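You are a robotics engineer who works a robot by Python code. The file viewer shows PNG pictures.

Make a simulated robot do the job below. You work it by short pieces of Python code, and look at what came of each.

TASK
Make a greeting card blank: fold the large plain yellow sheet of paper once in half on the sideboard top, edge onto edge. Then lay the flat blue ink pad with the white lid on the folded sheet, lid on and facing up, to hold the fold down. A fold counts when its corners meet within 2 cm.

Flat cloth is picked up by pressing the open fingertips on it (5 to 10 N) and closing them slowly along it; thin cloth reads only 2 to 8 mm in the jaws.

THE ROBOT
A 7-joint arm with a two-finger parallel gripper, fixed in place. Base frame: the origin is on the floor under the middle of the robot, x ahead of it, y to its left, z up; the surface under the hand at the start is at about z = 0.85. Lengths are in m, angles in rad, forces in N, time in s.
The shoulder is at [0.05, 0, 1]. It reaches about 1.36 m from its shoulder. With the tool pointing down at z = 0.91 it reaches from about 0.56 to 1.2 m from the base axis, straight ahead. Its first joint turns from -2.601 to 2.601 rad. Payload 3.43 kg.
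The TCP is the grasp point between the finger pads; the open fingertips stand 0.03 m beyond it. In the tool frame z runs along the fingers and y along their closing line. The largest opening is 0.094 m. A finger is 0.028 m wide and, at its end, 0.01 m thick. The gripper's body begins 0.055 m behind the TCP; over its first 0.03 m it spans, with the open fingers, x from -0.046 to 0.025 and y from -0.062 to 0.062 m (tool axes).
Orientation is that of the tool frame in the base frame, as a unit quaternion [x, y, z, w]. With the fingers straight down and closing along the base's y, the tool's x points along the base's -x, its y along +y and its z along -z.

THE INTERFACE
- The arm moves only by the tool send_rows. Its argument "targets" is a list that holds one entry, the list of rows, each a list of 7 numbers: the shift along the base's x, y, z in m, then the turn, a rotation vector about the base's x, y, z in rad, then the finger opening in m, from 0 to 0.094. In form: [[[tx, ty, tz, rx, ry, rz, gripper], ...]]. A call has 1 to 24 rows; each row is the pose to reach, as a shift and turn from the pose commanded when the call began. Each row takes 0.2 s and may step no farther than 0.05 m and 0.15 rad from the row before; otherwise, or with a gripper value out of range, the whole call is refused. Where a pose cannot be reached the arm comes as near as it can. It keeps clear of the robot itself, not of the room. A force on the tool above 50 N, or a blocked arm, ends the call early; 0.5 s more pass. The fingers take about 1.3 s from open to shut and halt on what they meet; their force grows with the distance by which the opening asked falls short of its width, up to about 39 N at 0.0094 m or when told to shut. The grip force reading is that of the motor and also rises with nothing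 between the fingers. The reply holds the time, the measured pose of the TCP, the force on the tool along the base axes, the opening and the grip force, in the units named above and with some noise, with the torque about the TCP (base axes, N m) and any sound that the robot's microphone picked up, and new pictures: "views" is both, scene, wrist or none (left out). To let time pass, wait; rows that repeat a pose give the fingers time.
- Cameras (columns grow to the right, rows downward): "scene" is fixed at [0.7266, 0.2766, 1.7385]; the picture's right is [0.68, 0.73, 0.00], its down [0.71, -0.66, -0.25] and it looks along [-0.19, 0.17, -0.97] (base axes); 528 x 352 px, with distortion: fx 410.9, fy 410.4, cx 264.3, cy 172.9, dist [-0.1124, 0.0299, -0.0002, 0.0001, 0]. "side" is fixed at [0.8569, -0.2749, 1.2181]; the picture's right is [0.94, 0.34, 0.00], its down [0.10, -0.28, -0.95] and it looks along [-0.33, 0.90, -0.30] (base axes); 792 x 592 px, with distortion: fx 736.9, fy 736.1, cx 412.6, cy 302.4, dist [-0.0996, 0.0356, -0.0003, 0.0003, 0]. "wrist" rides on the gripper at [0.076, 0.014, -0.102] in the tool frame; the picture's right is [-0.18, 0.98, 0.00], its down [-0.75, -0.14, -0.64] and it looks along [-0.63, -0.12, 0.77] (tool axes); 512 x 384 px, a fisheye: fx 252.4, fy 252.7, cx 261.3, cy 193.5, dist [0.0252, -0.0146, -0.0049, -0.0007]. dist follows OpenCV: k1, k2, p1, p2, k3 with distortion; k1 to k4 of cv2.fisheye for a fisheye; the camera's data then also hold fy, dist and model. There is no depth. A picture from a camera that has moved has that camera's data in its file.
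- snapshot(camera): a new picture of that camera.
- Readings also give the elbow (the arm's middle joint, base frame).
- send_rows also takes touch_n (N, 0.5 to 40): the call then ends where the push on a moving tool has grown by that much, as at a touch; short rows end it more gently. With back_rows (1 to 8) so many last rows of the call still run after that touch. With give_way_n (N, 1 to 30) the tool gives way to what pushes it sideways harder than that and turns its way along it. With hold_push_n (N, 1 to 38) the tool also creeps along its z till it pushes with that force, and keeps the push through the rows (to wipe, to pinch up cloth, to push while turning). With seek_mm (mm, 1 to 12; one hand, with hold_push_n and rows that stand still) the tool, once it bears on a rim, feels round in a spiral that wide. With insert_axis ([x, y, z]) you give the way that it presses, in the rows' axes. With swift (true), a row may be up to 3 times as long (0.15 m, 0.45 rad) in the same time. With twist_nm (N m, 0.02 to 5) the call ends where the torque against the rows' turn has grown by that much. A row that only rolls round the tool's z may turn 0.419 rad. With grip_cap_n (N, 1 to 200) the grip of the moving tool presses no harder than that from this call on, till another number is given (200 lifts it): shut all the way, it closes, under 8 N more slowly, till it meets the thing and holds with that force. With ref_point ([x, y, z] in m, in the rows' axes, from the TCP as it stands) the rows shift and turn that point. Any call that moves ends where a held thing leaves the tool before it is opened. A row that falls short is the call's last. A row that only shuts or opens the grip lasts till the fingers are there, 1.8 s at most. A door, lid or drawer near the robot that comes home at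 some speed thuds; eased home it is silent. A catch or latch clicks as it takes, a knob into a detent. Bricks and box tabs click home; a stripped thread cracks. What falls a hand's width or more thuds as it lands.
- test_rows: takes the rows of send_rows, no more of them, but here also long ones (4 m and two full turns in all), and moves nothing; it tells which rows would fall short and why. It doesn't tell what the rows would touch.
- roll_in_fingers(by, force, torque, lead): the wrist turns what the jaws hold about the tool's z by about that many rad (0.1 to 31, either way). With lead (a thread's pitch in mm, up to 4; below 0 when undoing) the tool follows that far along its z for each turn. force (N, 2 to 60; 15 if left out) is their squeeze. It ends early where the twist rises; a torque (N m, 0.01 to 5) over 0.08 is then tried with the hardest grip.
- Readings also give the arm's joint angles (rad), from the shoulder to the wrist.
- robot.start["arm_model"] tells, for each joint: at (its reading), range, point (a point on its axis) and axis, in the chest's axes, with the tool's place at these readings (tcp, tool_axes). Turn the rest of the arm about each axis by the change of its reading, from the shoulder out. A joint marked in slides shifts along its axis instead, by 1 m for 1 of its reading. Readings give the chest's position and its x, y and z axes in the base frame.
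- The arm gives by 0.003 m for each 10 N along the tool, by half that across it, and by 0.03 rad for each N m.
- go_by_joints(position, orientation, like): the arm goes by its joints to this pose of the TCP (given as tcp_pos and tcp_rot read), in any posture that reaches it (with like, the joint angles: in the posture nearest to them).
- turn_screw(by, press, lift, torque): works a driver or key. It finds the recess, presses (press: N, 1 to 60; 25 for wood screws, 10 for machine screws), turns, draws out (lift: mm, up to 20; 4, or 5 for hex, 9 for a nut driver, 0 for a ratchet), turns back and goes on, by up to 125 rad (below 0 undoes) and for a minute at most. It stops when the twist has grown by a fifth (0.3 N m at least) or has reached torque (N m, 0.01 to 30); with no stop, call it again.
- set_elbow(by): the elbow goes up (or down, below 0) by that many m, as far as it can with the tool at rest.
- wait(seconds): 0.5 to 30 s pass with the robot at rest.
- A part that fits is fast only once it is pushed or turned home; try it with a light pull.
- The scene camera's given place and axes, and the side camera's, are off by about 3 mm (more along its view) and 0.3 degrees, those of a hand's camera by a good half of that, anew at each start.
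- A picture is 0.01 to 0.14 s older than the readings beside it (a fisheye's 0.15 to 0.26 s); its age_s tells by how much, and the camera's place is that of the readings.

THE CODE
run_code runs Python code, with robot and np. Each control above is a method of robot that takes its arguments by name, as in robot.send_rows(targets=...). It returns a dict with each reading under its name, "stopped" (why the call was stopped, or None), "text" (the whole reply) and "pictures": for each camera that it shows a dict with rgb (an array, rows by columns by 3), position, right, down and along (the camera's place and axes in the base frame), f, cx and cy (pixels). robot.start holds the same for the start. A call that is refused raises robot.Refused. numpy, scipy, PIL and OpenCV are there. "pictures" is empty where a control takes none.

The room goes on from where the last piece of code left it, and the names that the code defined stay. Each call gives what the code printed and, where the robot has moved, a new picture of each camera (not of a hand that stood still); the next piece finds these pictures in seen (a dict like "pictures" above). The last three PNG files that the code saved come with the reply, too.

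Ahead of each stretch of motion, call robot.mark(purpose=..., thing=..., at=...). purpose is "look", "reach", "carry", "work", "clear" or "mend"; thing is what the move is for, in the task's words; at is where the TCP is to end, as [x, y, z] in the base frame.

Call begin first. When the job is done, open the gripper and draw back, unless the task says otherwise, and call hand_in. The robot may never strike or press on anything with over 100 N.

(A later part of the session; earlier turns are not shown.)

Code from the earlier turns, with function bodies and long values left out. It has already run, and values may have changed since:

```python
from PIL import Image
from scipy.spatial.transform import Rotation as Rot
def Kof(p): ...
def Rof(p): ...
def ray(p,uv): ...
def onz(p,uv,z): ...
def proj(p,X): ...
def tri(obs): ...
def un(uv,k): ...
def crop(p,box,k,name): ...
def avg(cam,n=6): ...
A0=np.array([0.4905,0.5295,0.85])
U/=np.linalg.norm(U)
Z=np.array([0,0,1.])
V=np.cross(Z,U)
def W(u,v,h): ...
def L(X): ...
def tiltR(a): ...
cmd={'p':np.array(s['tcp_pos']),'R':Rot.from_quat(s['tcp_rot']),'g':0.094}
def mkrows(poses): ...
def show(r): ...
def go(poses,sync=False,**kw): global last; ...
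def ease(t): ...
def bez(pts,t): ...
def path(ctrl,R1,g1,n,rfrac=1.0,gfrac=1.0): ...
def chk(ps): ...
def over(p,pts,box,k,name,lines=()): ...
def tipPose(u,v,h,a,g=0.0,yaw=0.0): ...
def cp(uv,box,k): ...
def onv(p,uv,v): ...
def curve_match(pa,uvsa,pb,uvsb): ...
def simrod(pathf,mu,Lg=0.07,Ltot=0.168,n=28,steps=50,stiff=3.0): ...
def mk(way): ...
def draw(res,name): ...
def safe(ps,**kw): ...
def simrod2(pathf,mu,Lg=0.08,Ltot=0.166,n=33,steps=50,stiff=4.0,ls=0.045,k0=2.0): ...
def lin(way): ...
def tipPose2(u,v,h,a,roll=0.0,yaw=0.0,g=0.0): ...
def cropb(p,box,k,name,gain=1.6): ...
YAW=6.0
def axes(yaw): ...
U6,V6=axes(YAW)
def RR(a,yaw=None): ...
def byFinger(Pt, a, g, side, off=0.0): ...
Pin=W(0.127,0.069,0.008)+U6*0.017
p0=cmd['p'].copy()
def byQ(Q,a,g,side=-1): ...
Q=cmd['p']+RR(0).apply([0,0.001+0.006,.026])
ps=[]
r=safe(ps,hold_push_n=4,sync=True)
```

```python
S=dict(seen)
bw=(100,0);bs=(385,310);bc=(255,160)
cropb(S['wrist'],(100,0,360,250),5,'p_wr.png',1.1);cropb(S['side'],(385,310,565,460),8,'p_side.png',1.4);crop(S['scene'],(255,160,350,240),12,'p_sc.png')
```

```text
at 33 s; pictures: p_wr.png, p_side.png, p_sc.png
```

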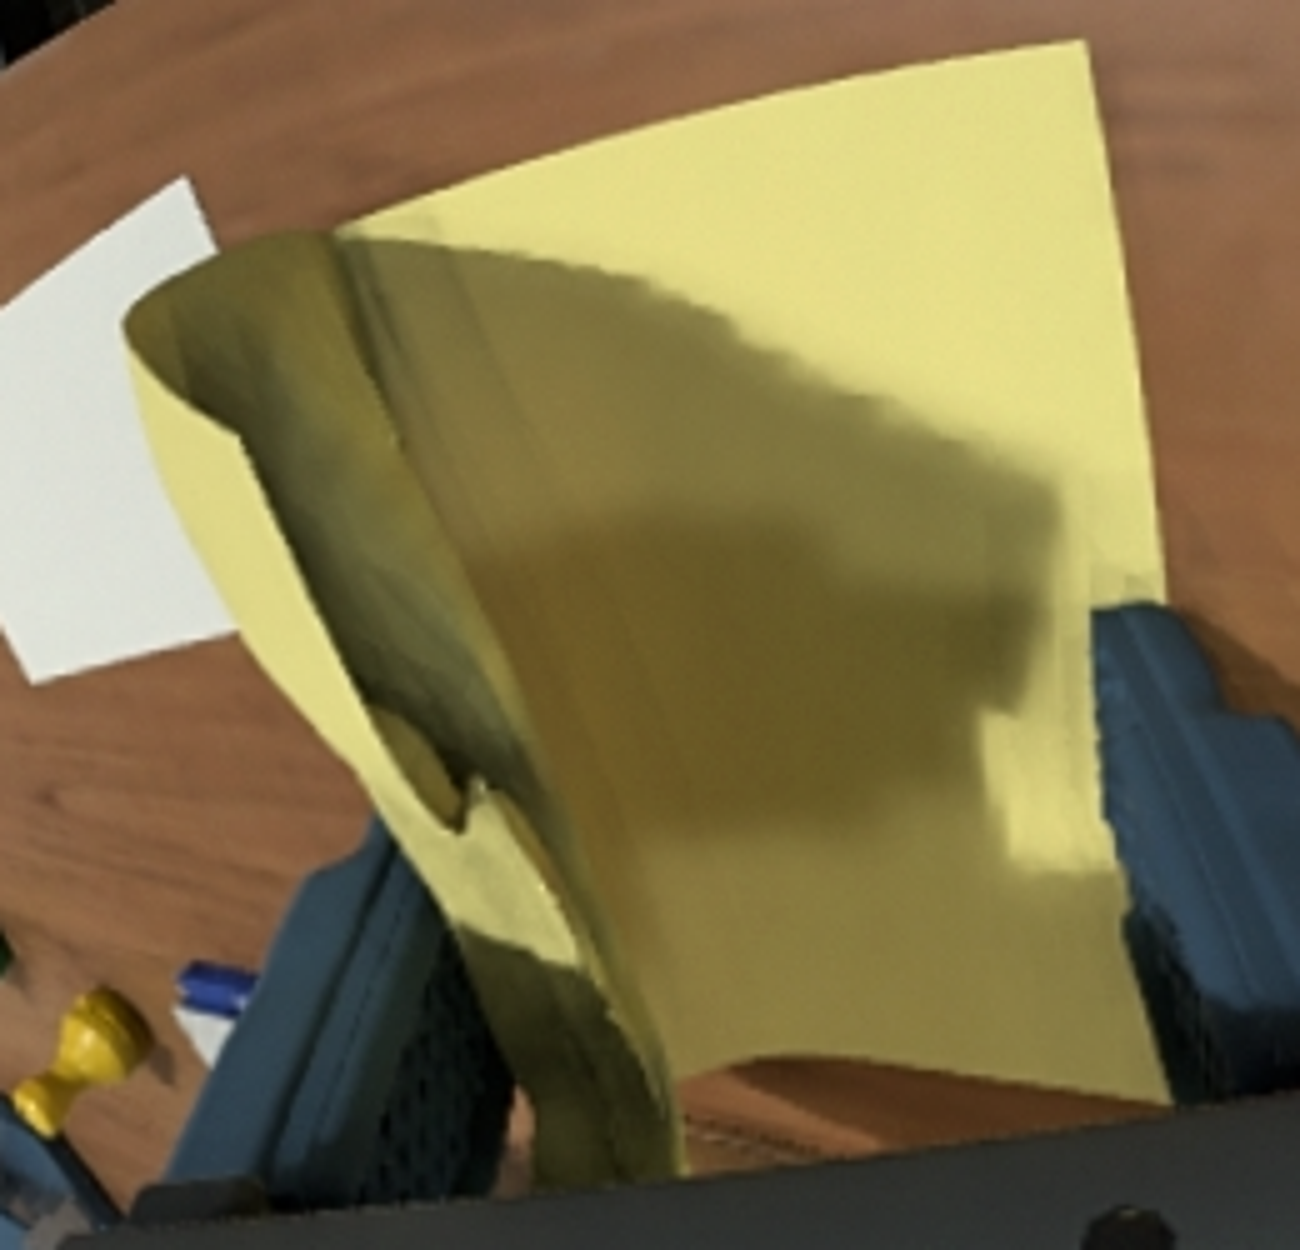

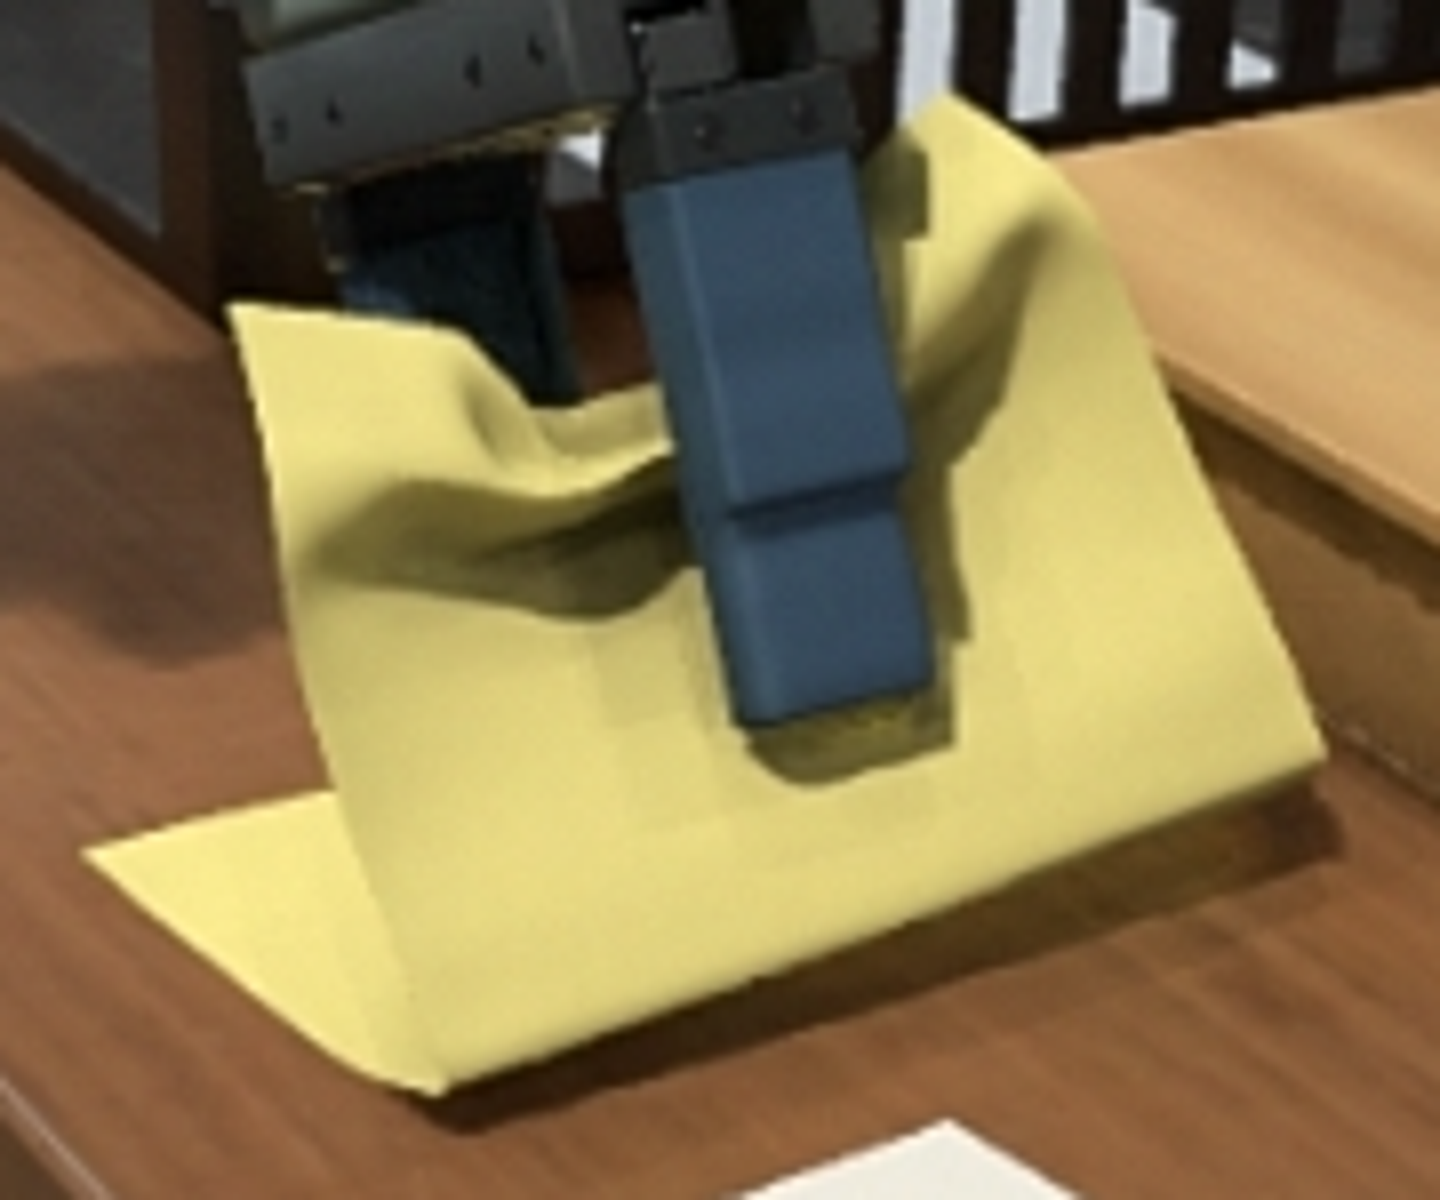

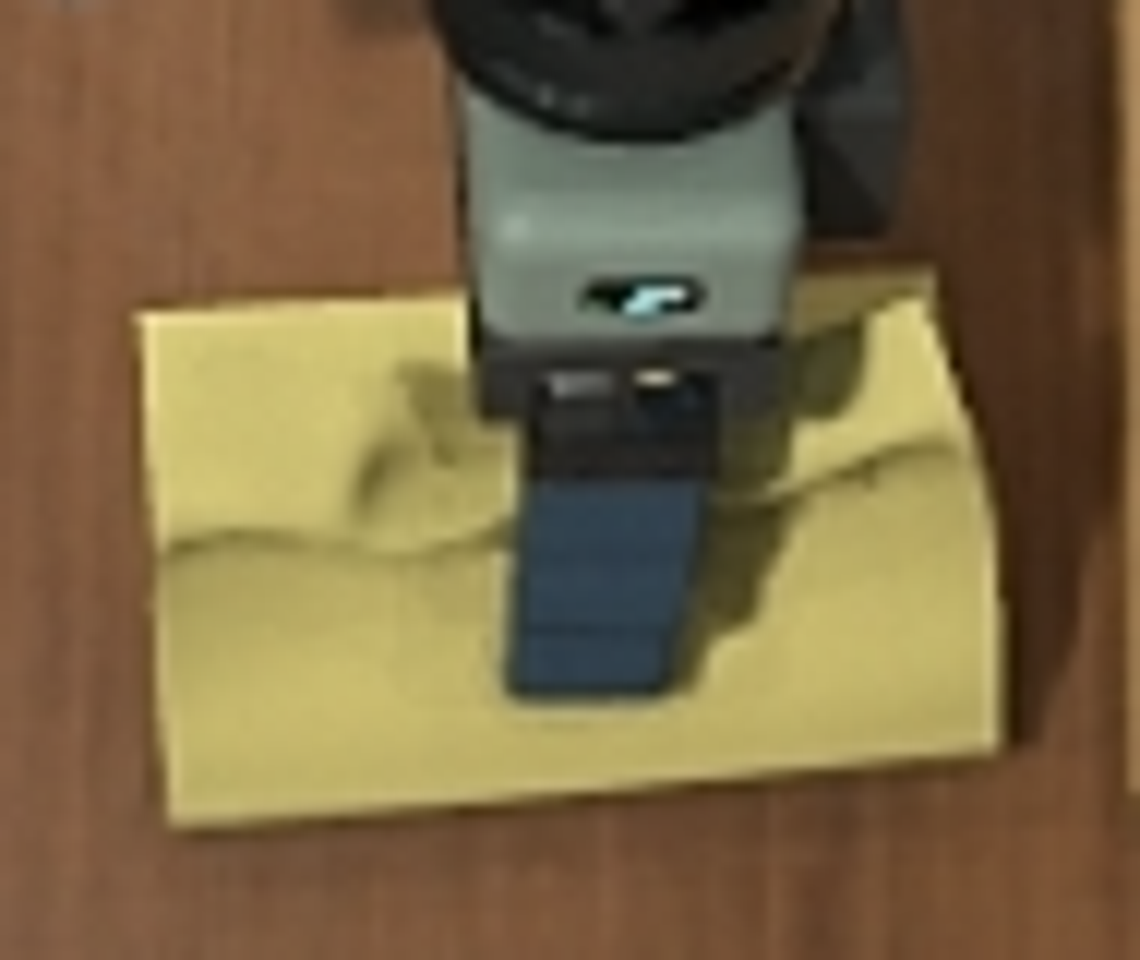

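```python
Dw=onz(S['wrist'],cp((1087,40),bw,5),.8515);print('D',L(Dw),L(onz(S['side'],cp((80,853),bs,8),.8515)))
for uv in[(1165,595),(1172,1100)]: print('low edge',L(onz(S['wrist'],cp(uv,bw,5),.8515)))
K1,e=tri([(S['side'],cp((440,1095),bs,8)),(S['wrist'],cp((335,233),bw,5)),(S['scene'],cp((170,830),bc,12))]);print('crease1',L(K1),e,np.linalg.norm(K1-Dw))
K2,e=tri([(S['side'],cp((1328,758),bs,8)),(S['scene'],cp((1003,752),bc,12))]);print('crease2',L(K2),e)
X,e=tri([(S['wrist'],cp((240,437),bw,5)),(S['side'],cp((227,302),bs,8))]);print('A',L(X),e,np.linalg.norm(X-K1))
X,e=tri([(S['scene'],cp((925,297),bc,12)),(S['side'],cp((948,93),bs,8))]);print('B',L(X),e,np.linalg.norm(X-K2))
print('C',L(onz(S['scene'],cp((935,268),bc,12),.8515)))
print('inner pad corner',L(cmd['p']+cmd['R'].apply([0,-0.035,.03])))
```

```text
D [ 0.1421 -0.0066  0.0015] [ 0.1432 -0.0041  0.0015]
low edge [0.1332 0.0548 0.0015]
low edge [0.1247 0.1377 0.0015]
crease1 [0.2379 0.0074 0.0083] [0.0012, 0.0007, 0.0016] 0.09706592615390566
crease2 [0.213  0.1531 0.0183] [0.0011, 0.0011]
A [0.1669 0.0076 0.0901] [0.001, 0.001] 0.1083506838328653
B [0.1514 0.1232 0.1002] [0.0013, 0.0013] 0.10671545943370474
C [0.1206 0.1381 0.0015]
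inner pad corner [0.2023 0.077  0.0351]
at 33 s; pictures: none, as the robot has not moved
```

```python
Q=cmd['p']+cmd['R'].apply([0,0.035+0.006,.026])
ps=[]
for i in range(1,11):
    t=ease(i/10);g=0.070 if i<3 else (0.074 if i<6 else 0.078)
    ps.append(byQ(Q+Z*0.0005*t,-25+25*t,g))
robot.mark(purpose='work',thing='large plain yellow sheet of paper',at=list(map(float,ps[-1][0])))
r=safe(ps,hold_push_n=6,sync=True)
if r and not r['stopped']:
    r=go([(cmd['p'].copy(),cmd['R'],0.078)]*4,hold_push_n=18,sync=True);print(r['text'])
```

```text
max step 0.004613984957056902 0.06457718232379019
t 35.8 stop None tcp [0.6649, 0.4487, 0.881] tipL [0.1768 0.0754 0.001 ] F [0.0, 0.3, 1.9] T [-0.03, -0.04, 0.01] w 0.0784 gf 0.2 q [-0.628, 1.677, 0.133, 0.133, -0.002, -1.679, -0.208]
t 36.9 stop None tcp [0.6648, 0.4488, 0.8809] tipL [0.1767 0.0754 0.0009] F [-0.8, 1.1, 17.6] T [-0.06, -0.01, -0.02] w 0.0784 gf 0.1 q [-0.63, 1.676, 0.133, 0.133, -0.002, -1.676, -0.208]
time_s: 36.9
tcp_pos: [0.6648, 0.4488, 0.8809]
tcp_rot: [-0.406, 0.914, -0.001, 0.0]
contact_force: [-0.8, 1.1, 17.6]
mean force: [-0.29, 0.73, 13.98]
torque: [-0.06, -0.01, -0.02]
width: 0.0784
grip_force: 0.1
joint angles: [-0.63, 1.676, 0.133, 0.133, -0.002, -1.676, -0.208]
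elbow: [0.5836, 0.3894, 1.0692]
joints allow a turn about the tool's z of: [3.142, -2.793]
chest position: [-0.0014, 0.0003, 0.9989]
chest axes: [[1.0, 0.0, 0.0004], [0.0, 1.0, 0.0003], [-0.0004, -0.0003, 1.0]]
at 37 s; pictures: scene, wrist, side
```

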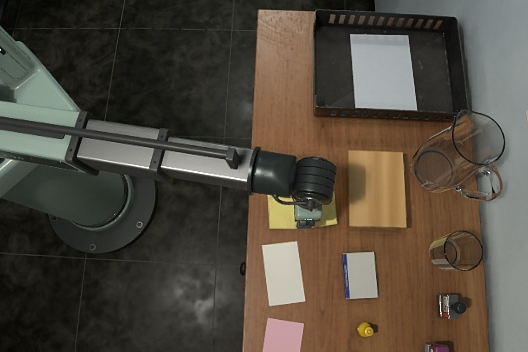

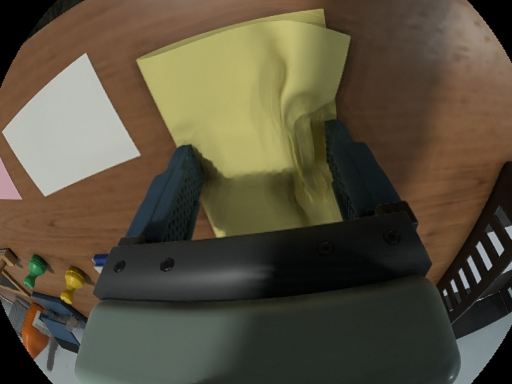

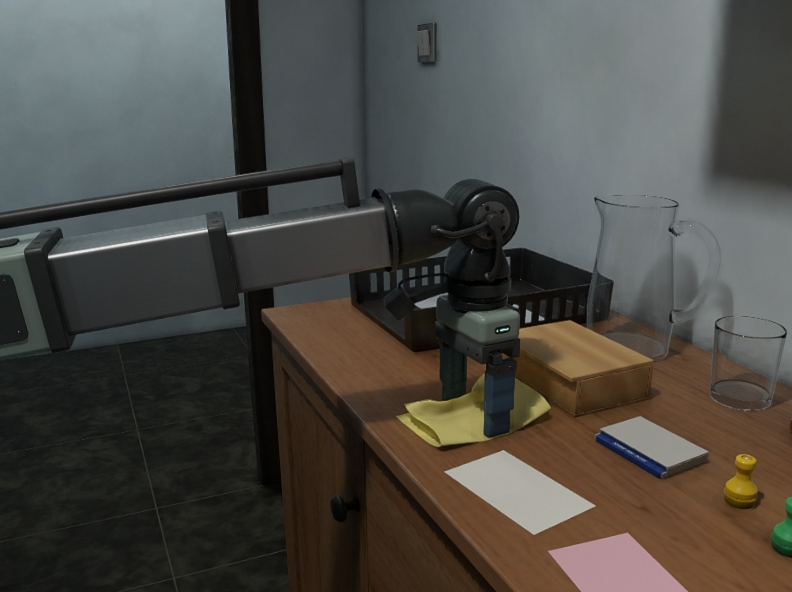

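```python
S=dict(seen)
bw=(120,0);bs=(385,360);bc=(255,170)
cropb(S['wrist'],(120,0,380,250),5,'p_wr.png',1.2);cropb(S['side'],(385,360,565,460),8,'p_side.png',1.4);crop(S['scene'],(255,170,350,240),12,'p_sc.png')
```

```text
at 37 s; pictures: p_wr.png, p_side.png, p_sc.png
```

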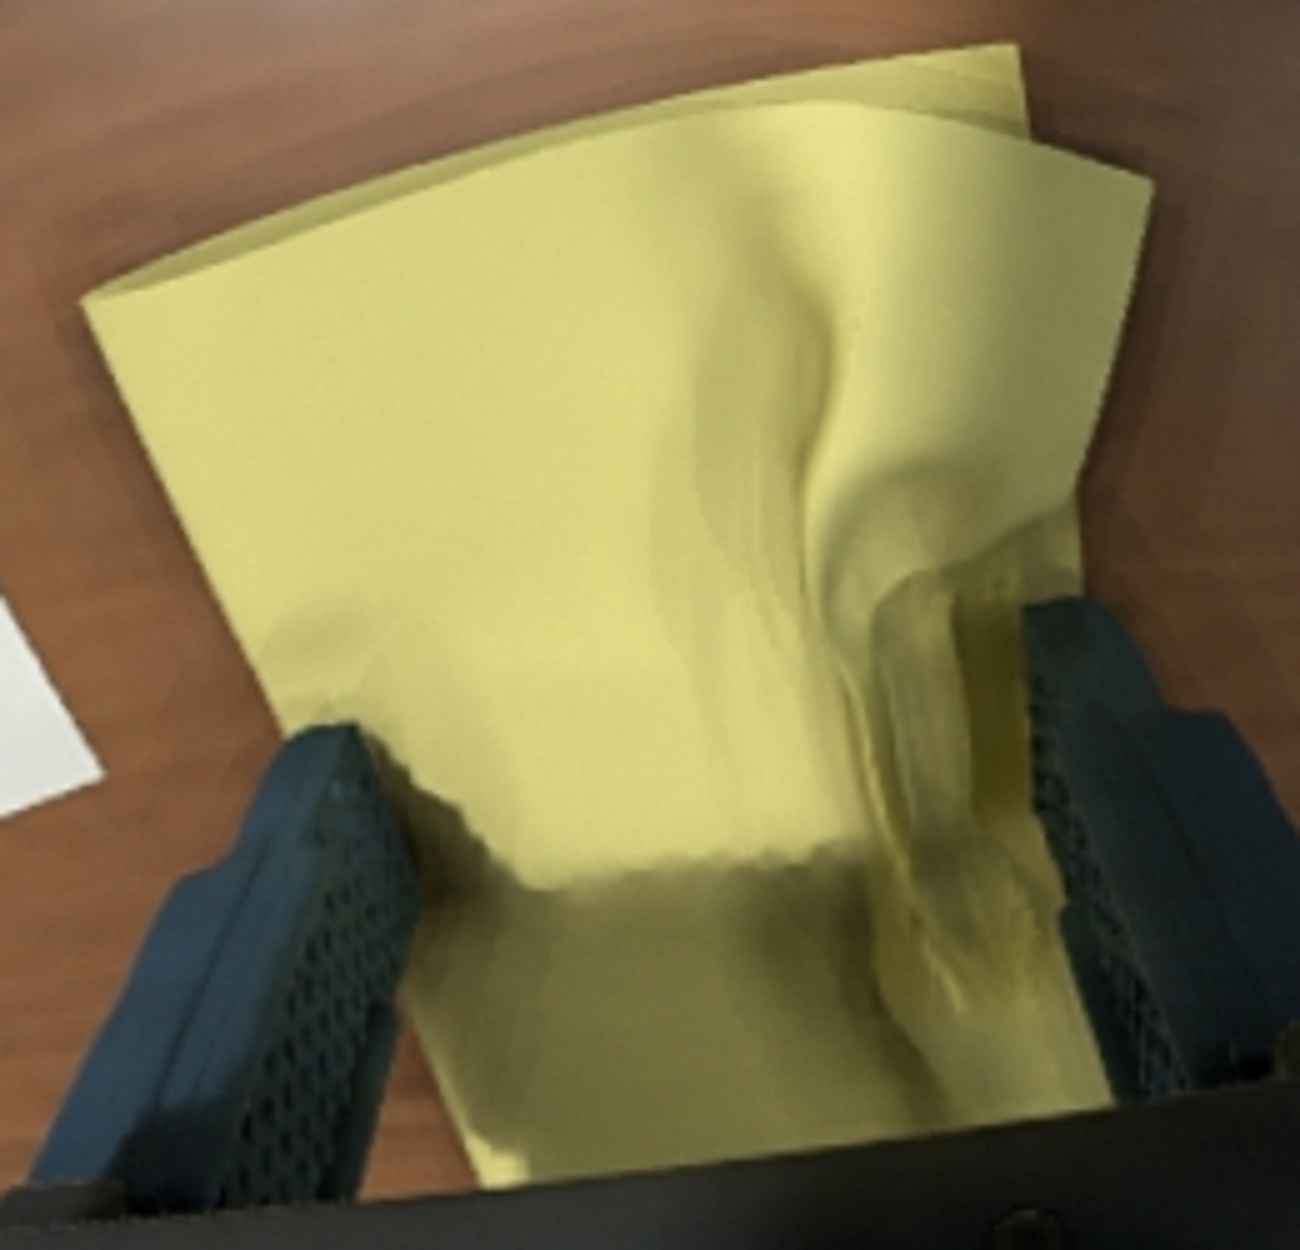

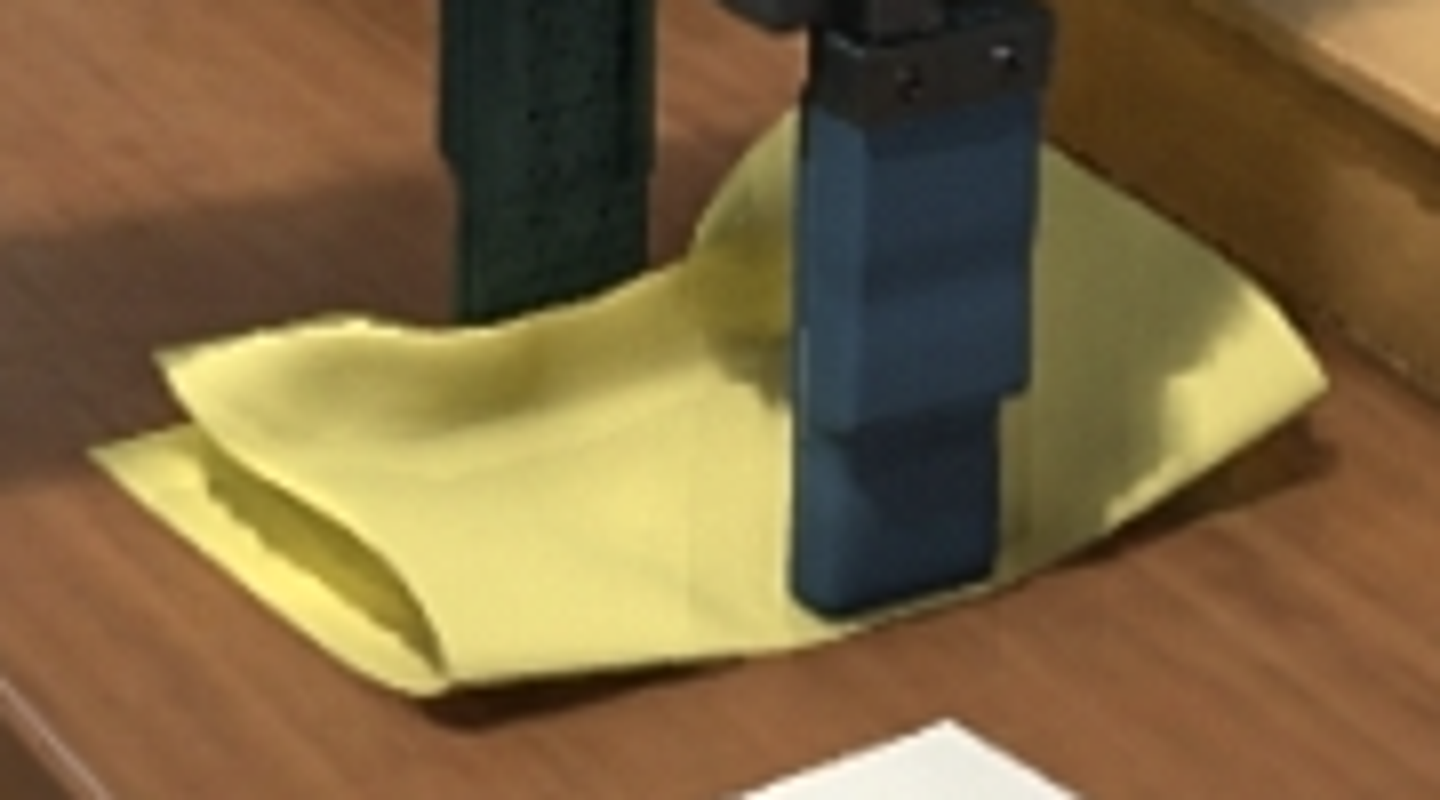

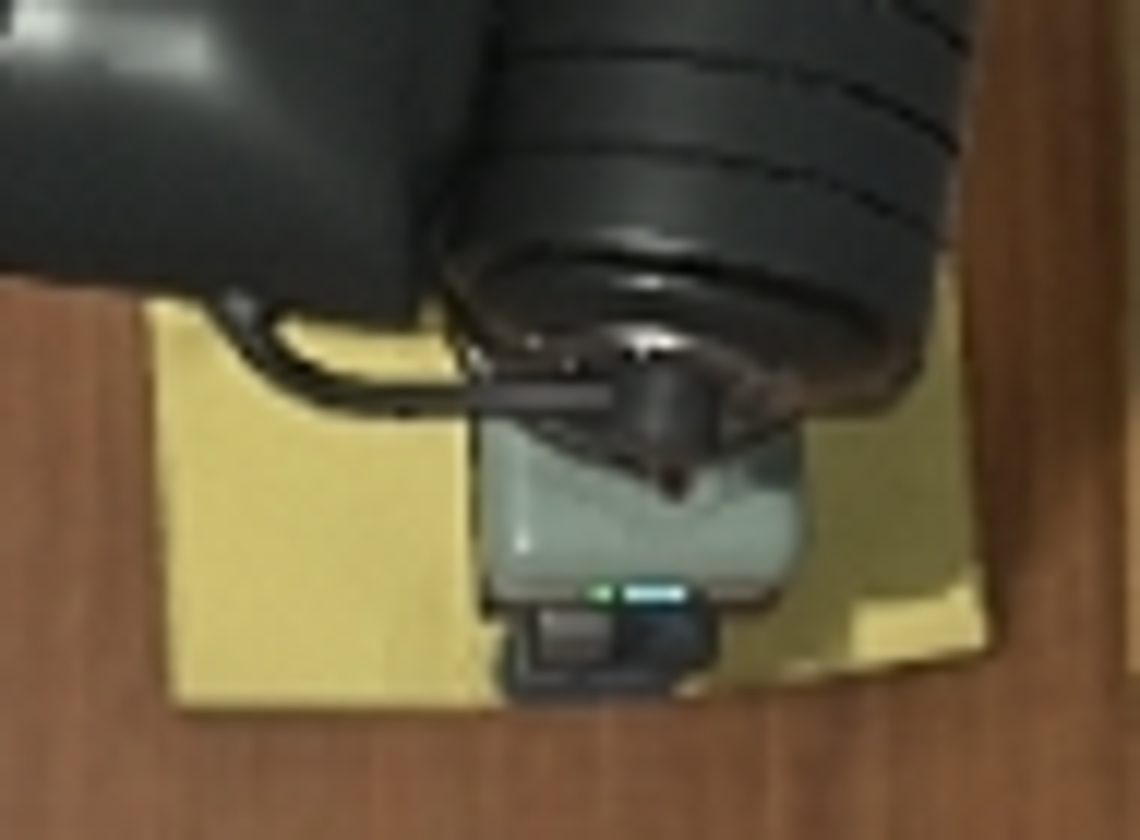

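```python
wrA=avg('wrist',8)
im=wrA['rgb'][80:220,255:345].astype(float);g_=im.mean(2)
lo,hi=np.percentile(g_,12),np.percentile(g_,99)
Image.fromarray(np.clip((im-lo*.8)/(hi-lo*.8)*255,0,255).astype(np.uint8)).resize((900,1400),Image.BICUBIC).save('p_wr.png')
def onu(p,uv,u):
    o,d=ray(p,uv); t=(u-(o-A0)@U)/(d@U); return L(o+t*d)
for x in[(500,333),(600,295),(690,258)]: print('apex',onu(S['side'],cp(x,bs,8),0.157))
for x in[(845,680),(870,780),(905,870)]: print('apex w',L(onz(wrA,cp(x,bw,5),.868)))
for x in[(950,600),(965,700),(975,820)]: print('edge w',L(onz(wrA,cp(x,bw,5),.853)))
print('outer pad',L(onz(wrA,cp((1025,605),bw,5),.851)))
X,e=tri([(wrA,cp((1155,185),bw,5)),(S['side'],cp((152,357),bs,8))]);print('A',L(X),e,'D',L(onz(wrA,cp((1018,42),bw,5),.8515)))
```

```text
apex [0.157  0.0539 0.0157]
apex [0.157  0.0694 0.0189]
apex [0.157  0.0834 0.0222]
apex w [0.1636 0.056  0.018 ]
apex w [0.1612 0.0679 0.018 ]
apex w [0.1573 0.0799 0.018 ]
edge w [0.1505 0.0543 0.003 ]
edge w [0.1485 0.067  0.003 ]
edge w [0.1467 0.0838 0.003 ]
outer pad [0.1415 0.0561 0.001 ]
A [0.1322 0.0094 0.0092] [0.0015, 0.0015] D [ 0.1429 -0.0056  0.0015]
at 37 s; pictures: p_wr.png
```

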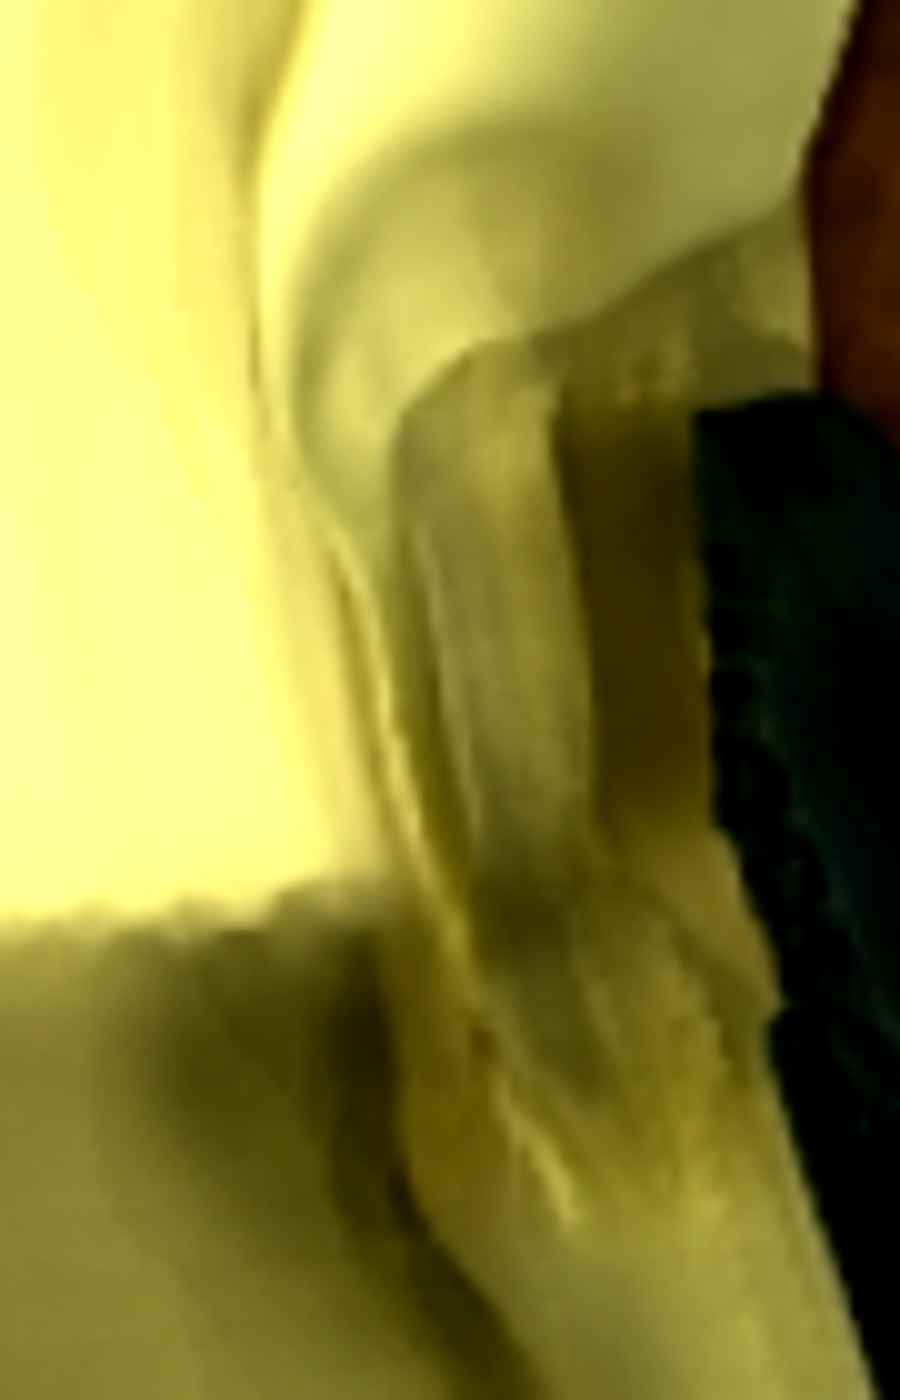

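```python
def pose(u,v,h,yaw,g,a=0): 
    R=RR(a,yaw);return (W(u,v,h)-R.apply([0,0,.03]),R,g)
u0,v0,h0=L(cmd['p']-Z*.03)
ps=[]
N=16
for i in range(1,N+1):
    t=i/N
    h=h0+(0.09-h0)*ease(min(1,t/0.55));k=np.clip((i-3)/(N-3),0,1);k=.55*k+.45*ease(k)
    ps.append(pose(u0+0.01*k,v0+0.001*k,h,6+(-81.6-6)*k,0.078 if i<6 else max(0.05,0.078-0.004*(i-5))))
robot.mark(purpose='reach',thing='large plain yellow sheet of paper',at=list(map(float,ps[-1][0])))
r=safe(ps)
```

```text
max step 0.015127708225148643 0.1439136377959425
t 40.4 stop None tcp [0.6724, 0.4409, 0.9639] tipL [0.1876 0.0757 0.0839] F [-0.8, 1.2, 0.6] T [0.0, 0.0, 0.0] w 0.0505 gf 0.1 q [-0.616, 1.782, 0.141, 0.141, -0.002, -1.785, 1.309]
at 40 s; pictures: scene, wrist, side
```

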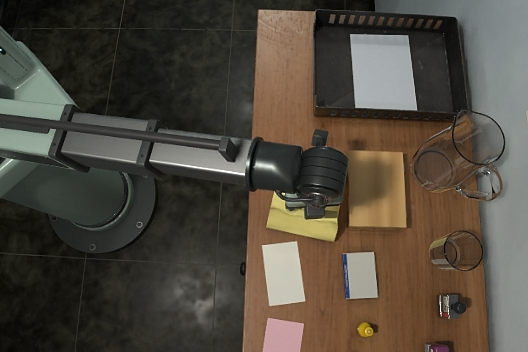

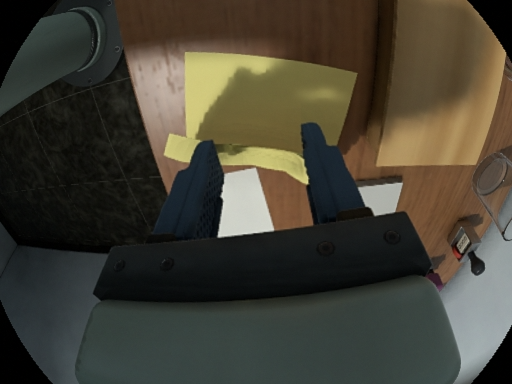

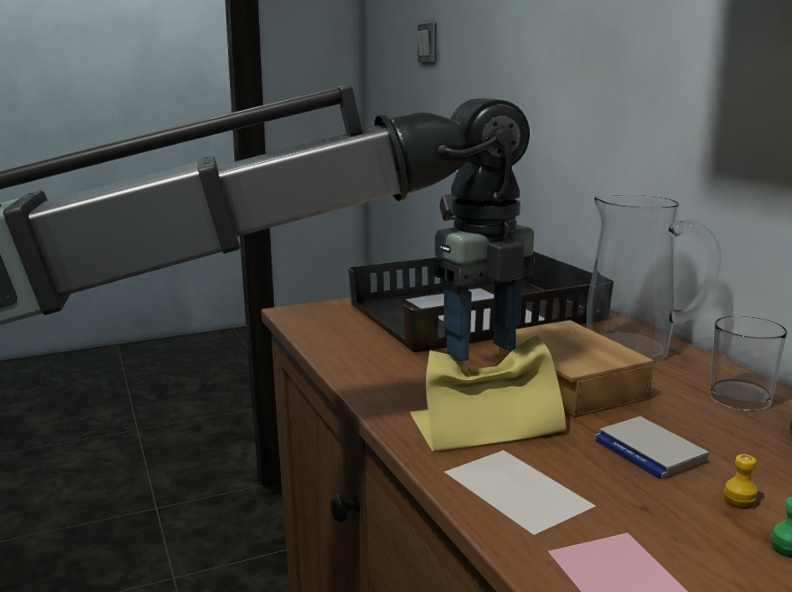

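```python
S=dict(seen)
bw=(150,35);bs=(395,320);bc=(255,170)
cropb(S['wrist'],(150,35,380,215),6,'p_wr.png',1.2);cropb(S['side'],(395,320,585,460),7,'p_side.png',1.4);crop(S['scene'],(255,170,360,255),11,'p_sc.png')
```

```text
at 40 s; pictures: p_wr.png, p_side.png, p_sc.png
```

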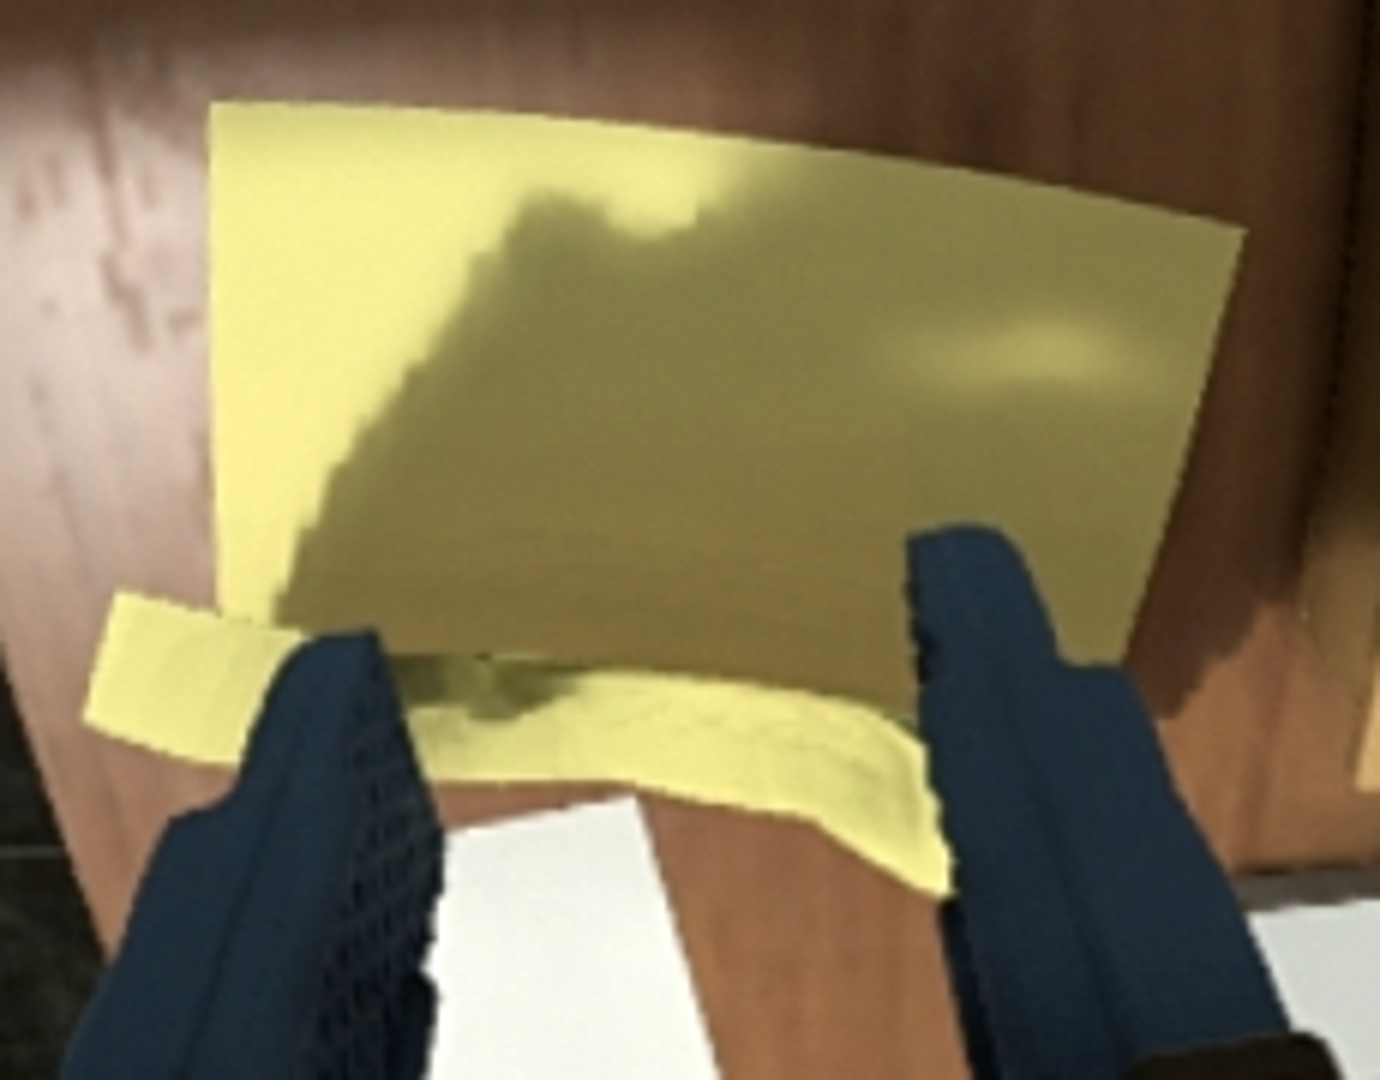

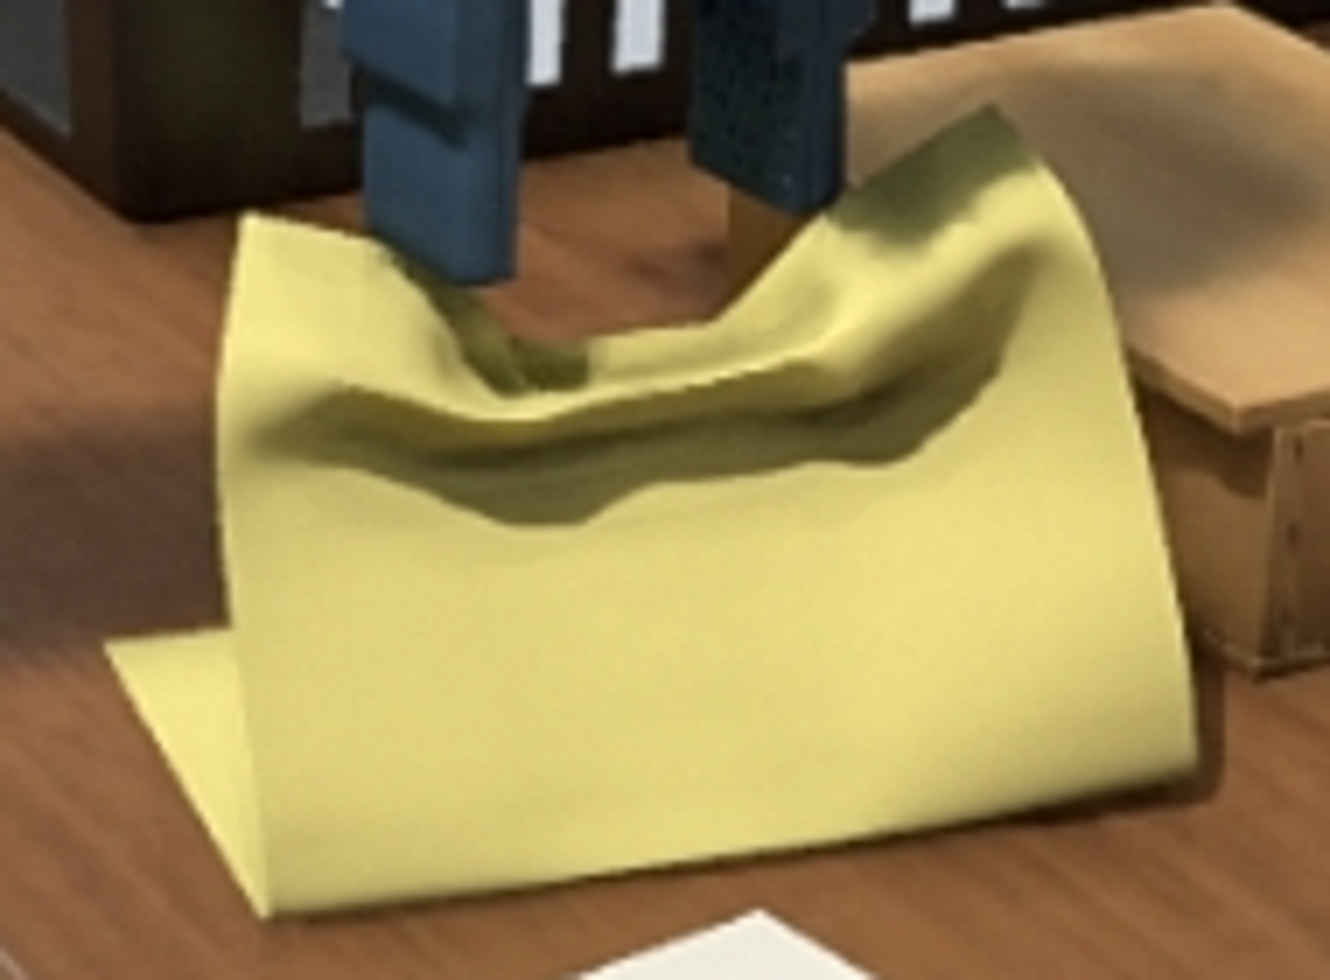

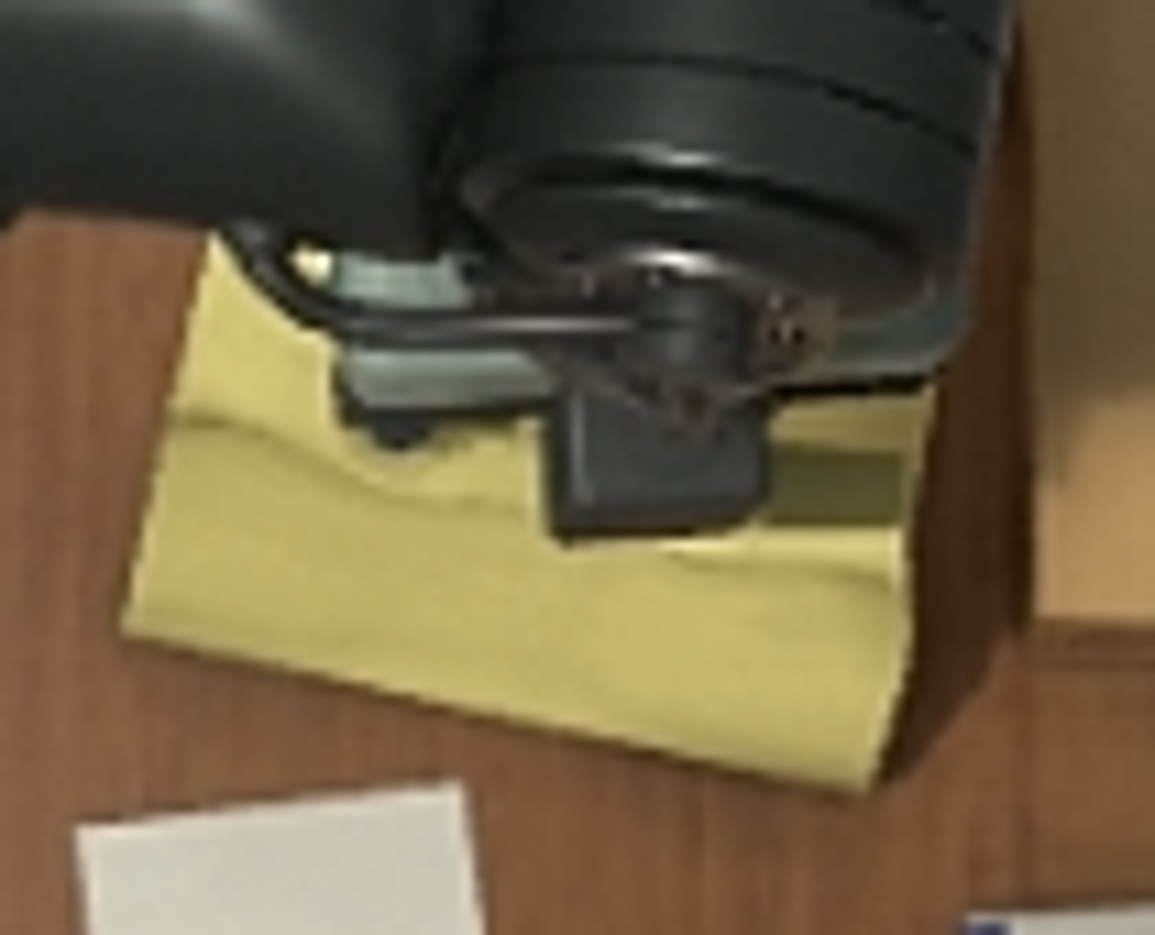

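```python
w_,s_,c_=S['wrist'],S['side'],S['scene']
Dp=onz(w_,cp((210,101),bw,6),.8515);Cp=onz(w_,cp((1246,229),bw,6),.8515);print('D',L(Dp),L(onz(s_,cp((103,643),bs,7),.8515)),'C',L(Cp),np.linalg.norm(Cp-Dp))
def T3(n,*o):
    X,e=tri(o);print(n,L(X),e);return X
K1=T3('K1',(s_,cp((265,920),bs,7)),(c_,cp((122,635),bc,11)))
K2=T3('K2',(s_,cp((1198,770),bs,7)),(c_,cp((868,797),bc,11)))
Ap=T3('A',(s_,cp((243,210),bs,7)),(w_,cp((116,590),bw,6)))
T3('edge mid L',(s_,cp((520,340),bs,7)),(w_,cp((490,655),bw,6)))
T3('edge mid R',(s_,cp((720,320),bs,7)),(w_,cp((850,705),bw,6)))
T3('apex R',(s_,cp((820,355),bs,7)),(w_,cp((815,818),bw,6)))
e=L(Cp)-L(Dp);print('yaw',np.degrees(np.arctan2(-e[0],e[1])),'len',np.linalg.norm(K1-Dp),np.linalg.norm(K2-Cp),np.linalg.norm(K1-Ap))
for uu in(.19,.2,.21): print('B',onu(s_,cp((992,102),bs,7),uu),'kink2',onu(s_,cp((820,210),bs,7),uu),'kink1',onu(s_,cp((385,238),bs,7),uu-.01))
R_=Rot.from_quat(last['tcp_rot']);tp=np.array(last['tcp_pos'])
print('tips',[L(tp+R_.apply([x,y,.03])) for x in(-.014,.014) for y in(-.025,.025)])
```

```text
D [0.1352 0.0144 0.0015] [0.138  0.0157 0.0015] C [0.158  0.1601 0.0015] 0.1475467038932689
K1 [0.2355 0.0002 0.0039] [0.0015, 0.0015]
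K2 [0.2547 0.1467 0.0081] [0.0008, 0.0008]
A [0.1713 0.0241 0.0876] [0.0012, 0.0012]
edge mid L [0.1925 0.0588 0.0685] [0.0031, 0.0031]
edge mid R [0.1981 0.0949 0.0689] [0.0012, 0.0012]
apex R [0.217  0.096  0.0684] [0.0041, 0.0041]
yaw -8.8959607784675 len 0.10133184612445578 0.09780097943011942 0.10815942333386583
B [0.19   0.1452 0.0945] kink2 [0.19   0.1151 0.0807] kink1 [0.18   0.0452 0.0828]
B [0.2    0.1389 0.0986] kink2 [0.2    0.1092 0.0851] kink1 [0.19   0.0405 0.0871]
B [0.21   0.1326 0.1028] kink2 [0.21   0.1034 0.0895] kink1 [0.2    0.0358 0.0914]
tips [array([0.2051, 0.053 , 0.084 ]), array([0.1978, 0.1025, 0.0838]), array([0.1774, 0.0489, 0.084 ]), array([0.1701, 0.0983, 0.0838])]
at 40 s; pictures: none, as the robot has not moved
```

```python
u0,v0,h0=L(cmd['p']-Z*.03)
ps=[]
for i in range(1,7):
    t=i/6;k=ease(np.clip((i-1)/5,0,1))
    ps.append(pose(u0+0.008*k,v0+0.002*k,h0+(0.112-h0)*ease(min(1,t/.6)),-81.6-16.7*k,0.05 if i<2 else min(0.072,0.05+0.0055*(i-1))))
robot.mark(purpose='reach',thing='large plain yellow sheet of paper',at=list(map(float,ps[-1][0])))
r=safe(ps,views='wrist')
```

```text
max step 0.008718550874786374 0.08627511558458371
t 42.0 stop None tcp [0.6805, 0.4361, 0.9846] tipL [0.1966 0.0787 0.1046] F [0.0, 0.4, 0.0] T [-0.01, -0.01, -0.02] w 0.0716 gf 0.2 q [-0.606, 1.808, 0.143, 0.143, 0.0, -1.808, 1.585]
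at 42 s; pictures: scene, wrist, side
```

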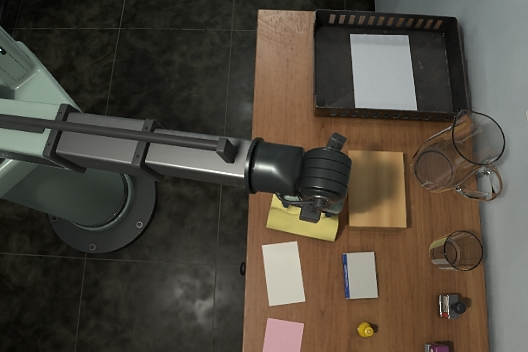

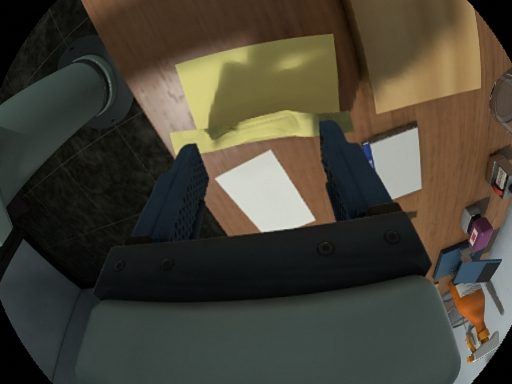

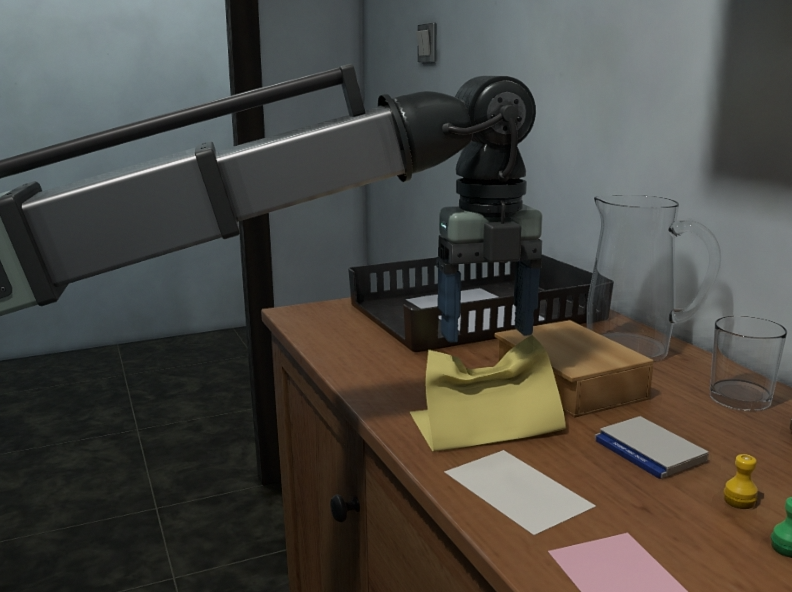

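```python
S=dict(seen)
bw=(150,25);bs=(395,320);bc=(255,170)
cropb(S['wrist'],(150,25,380,205),6,'p_wr.png',1.2);cropb(S['side'],(395,320,585,460),7,'p_side.png',1.4);crop(S['scene'],(255,170,360,255),11,'p_sc.png')
```

```text
at 42 s; pictures: p_wr.png, p_side.png, p_sc.png
```

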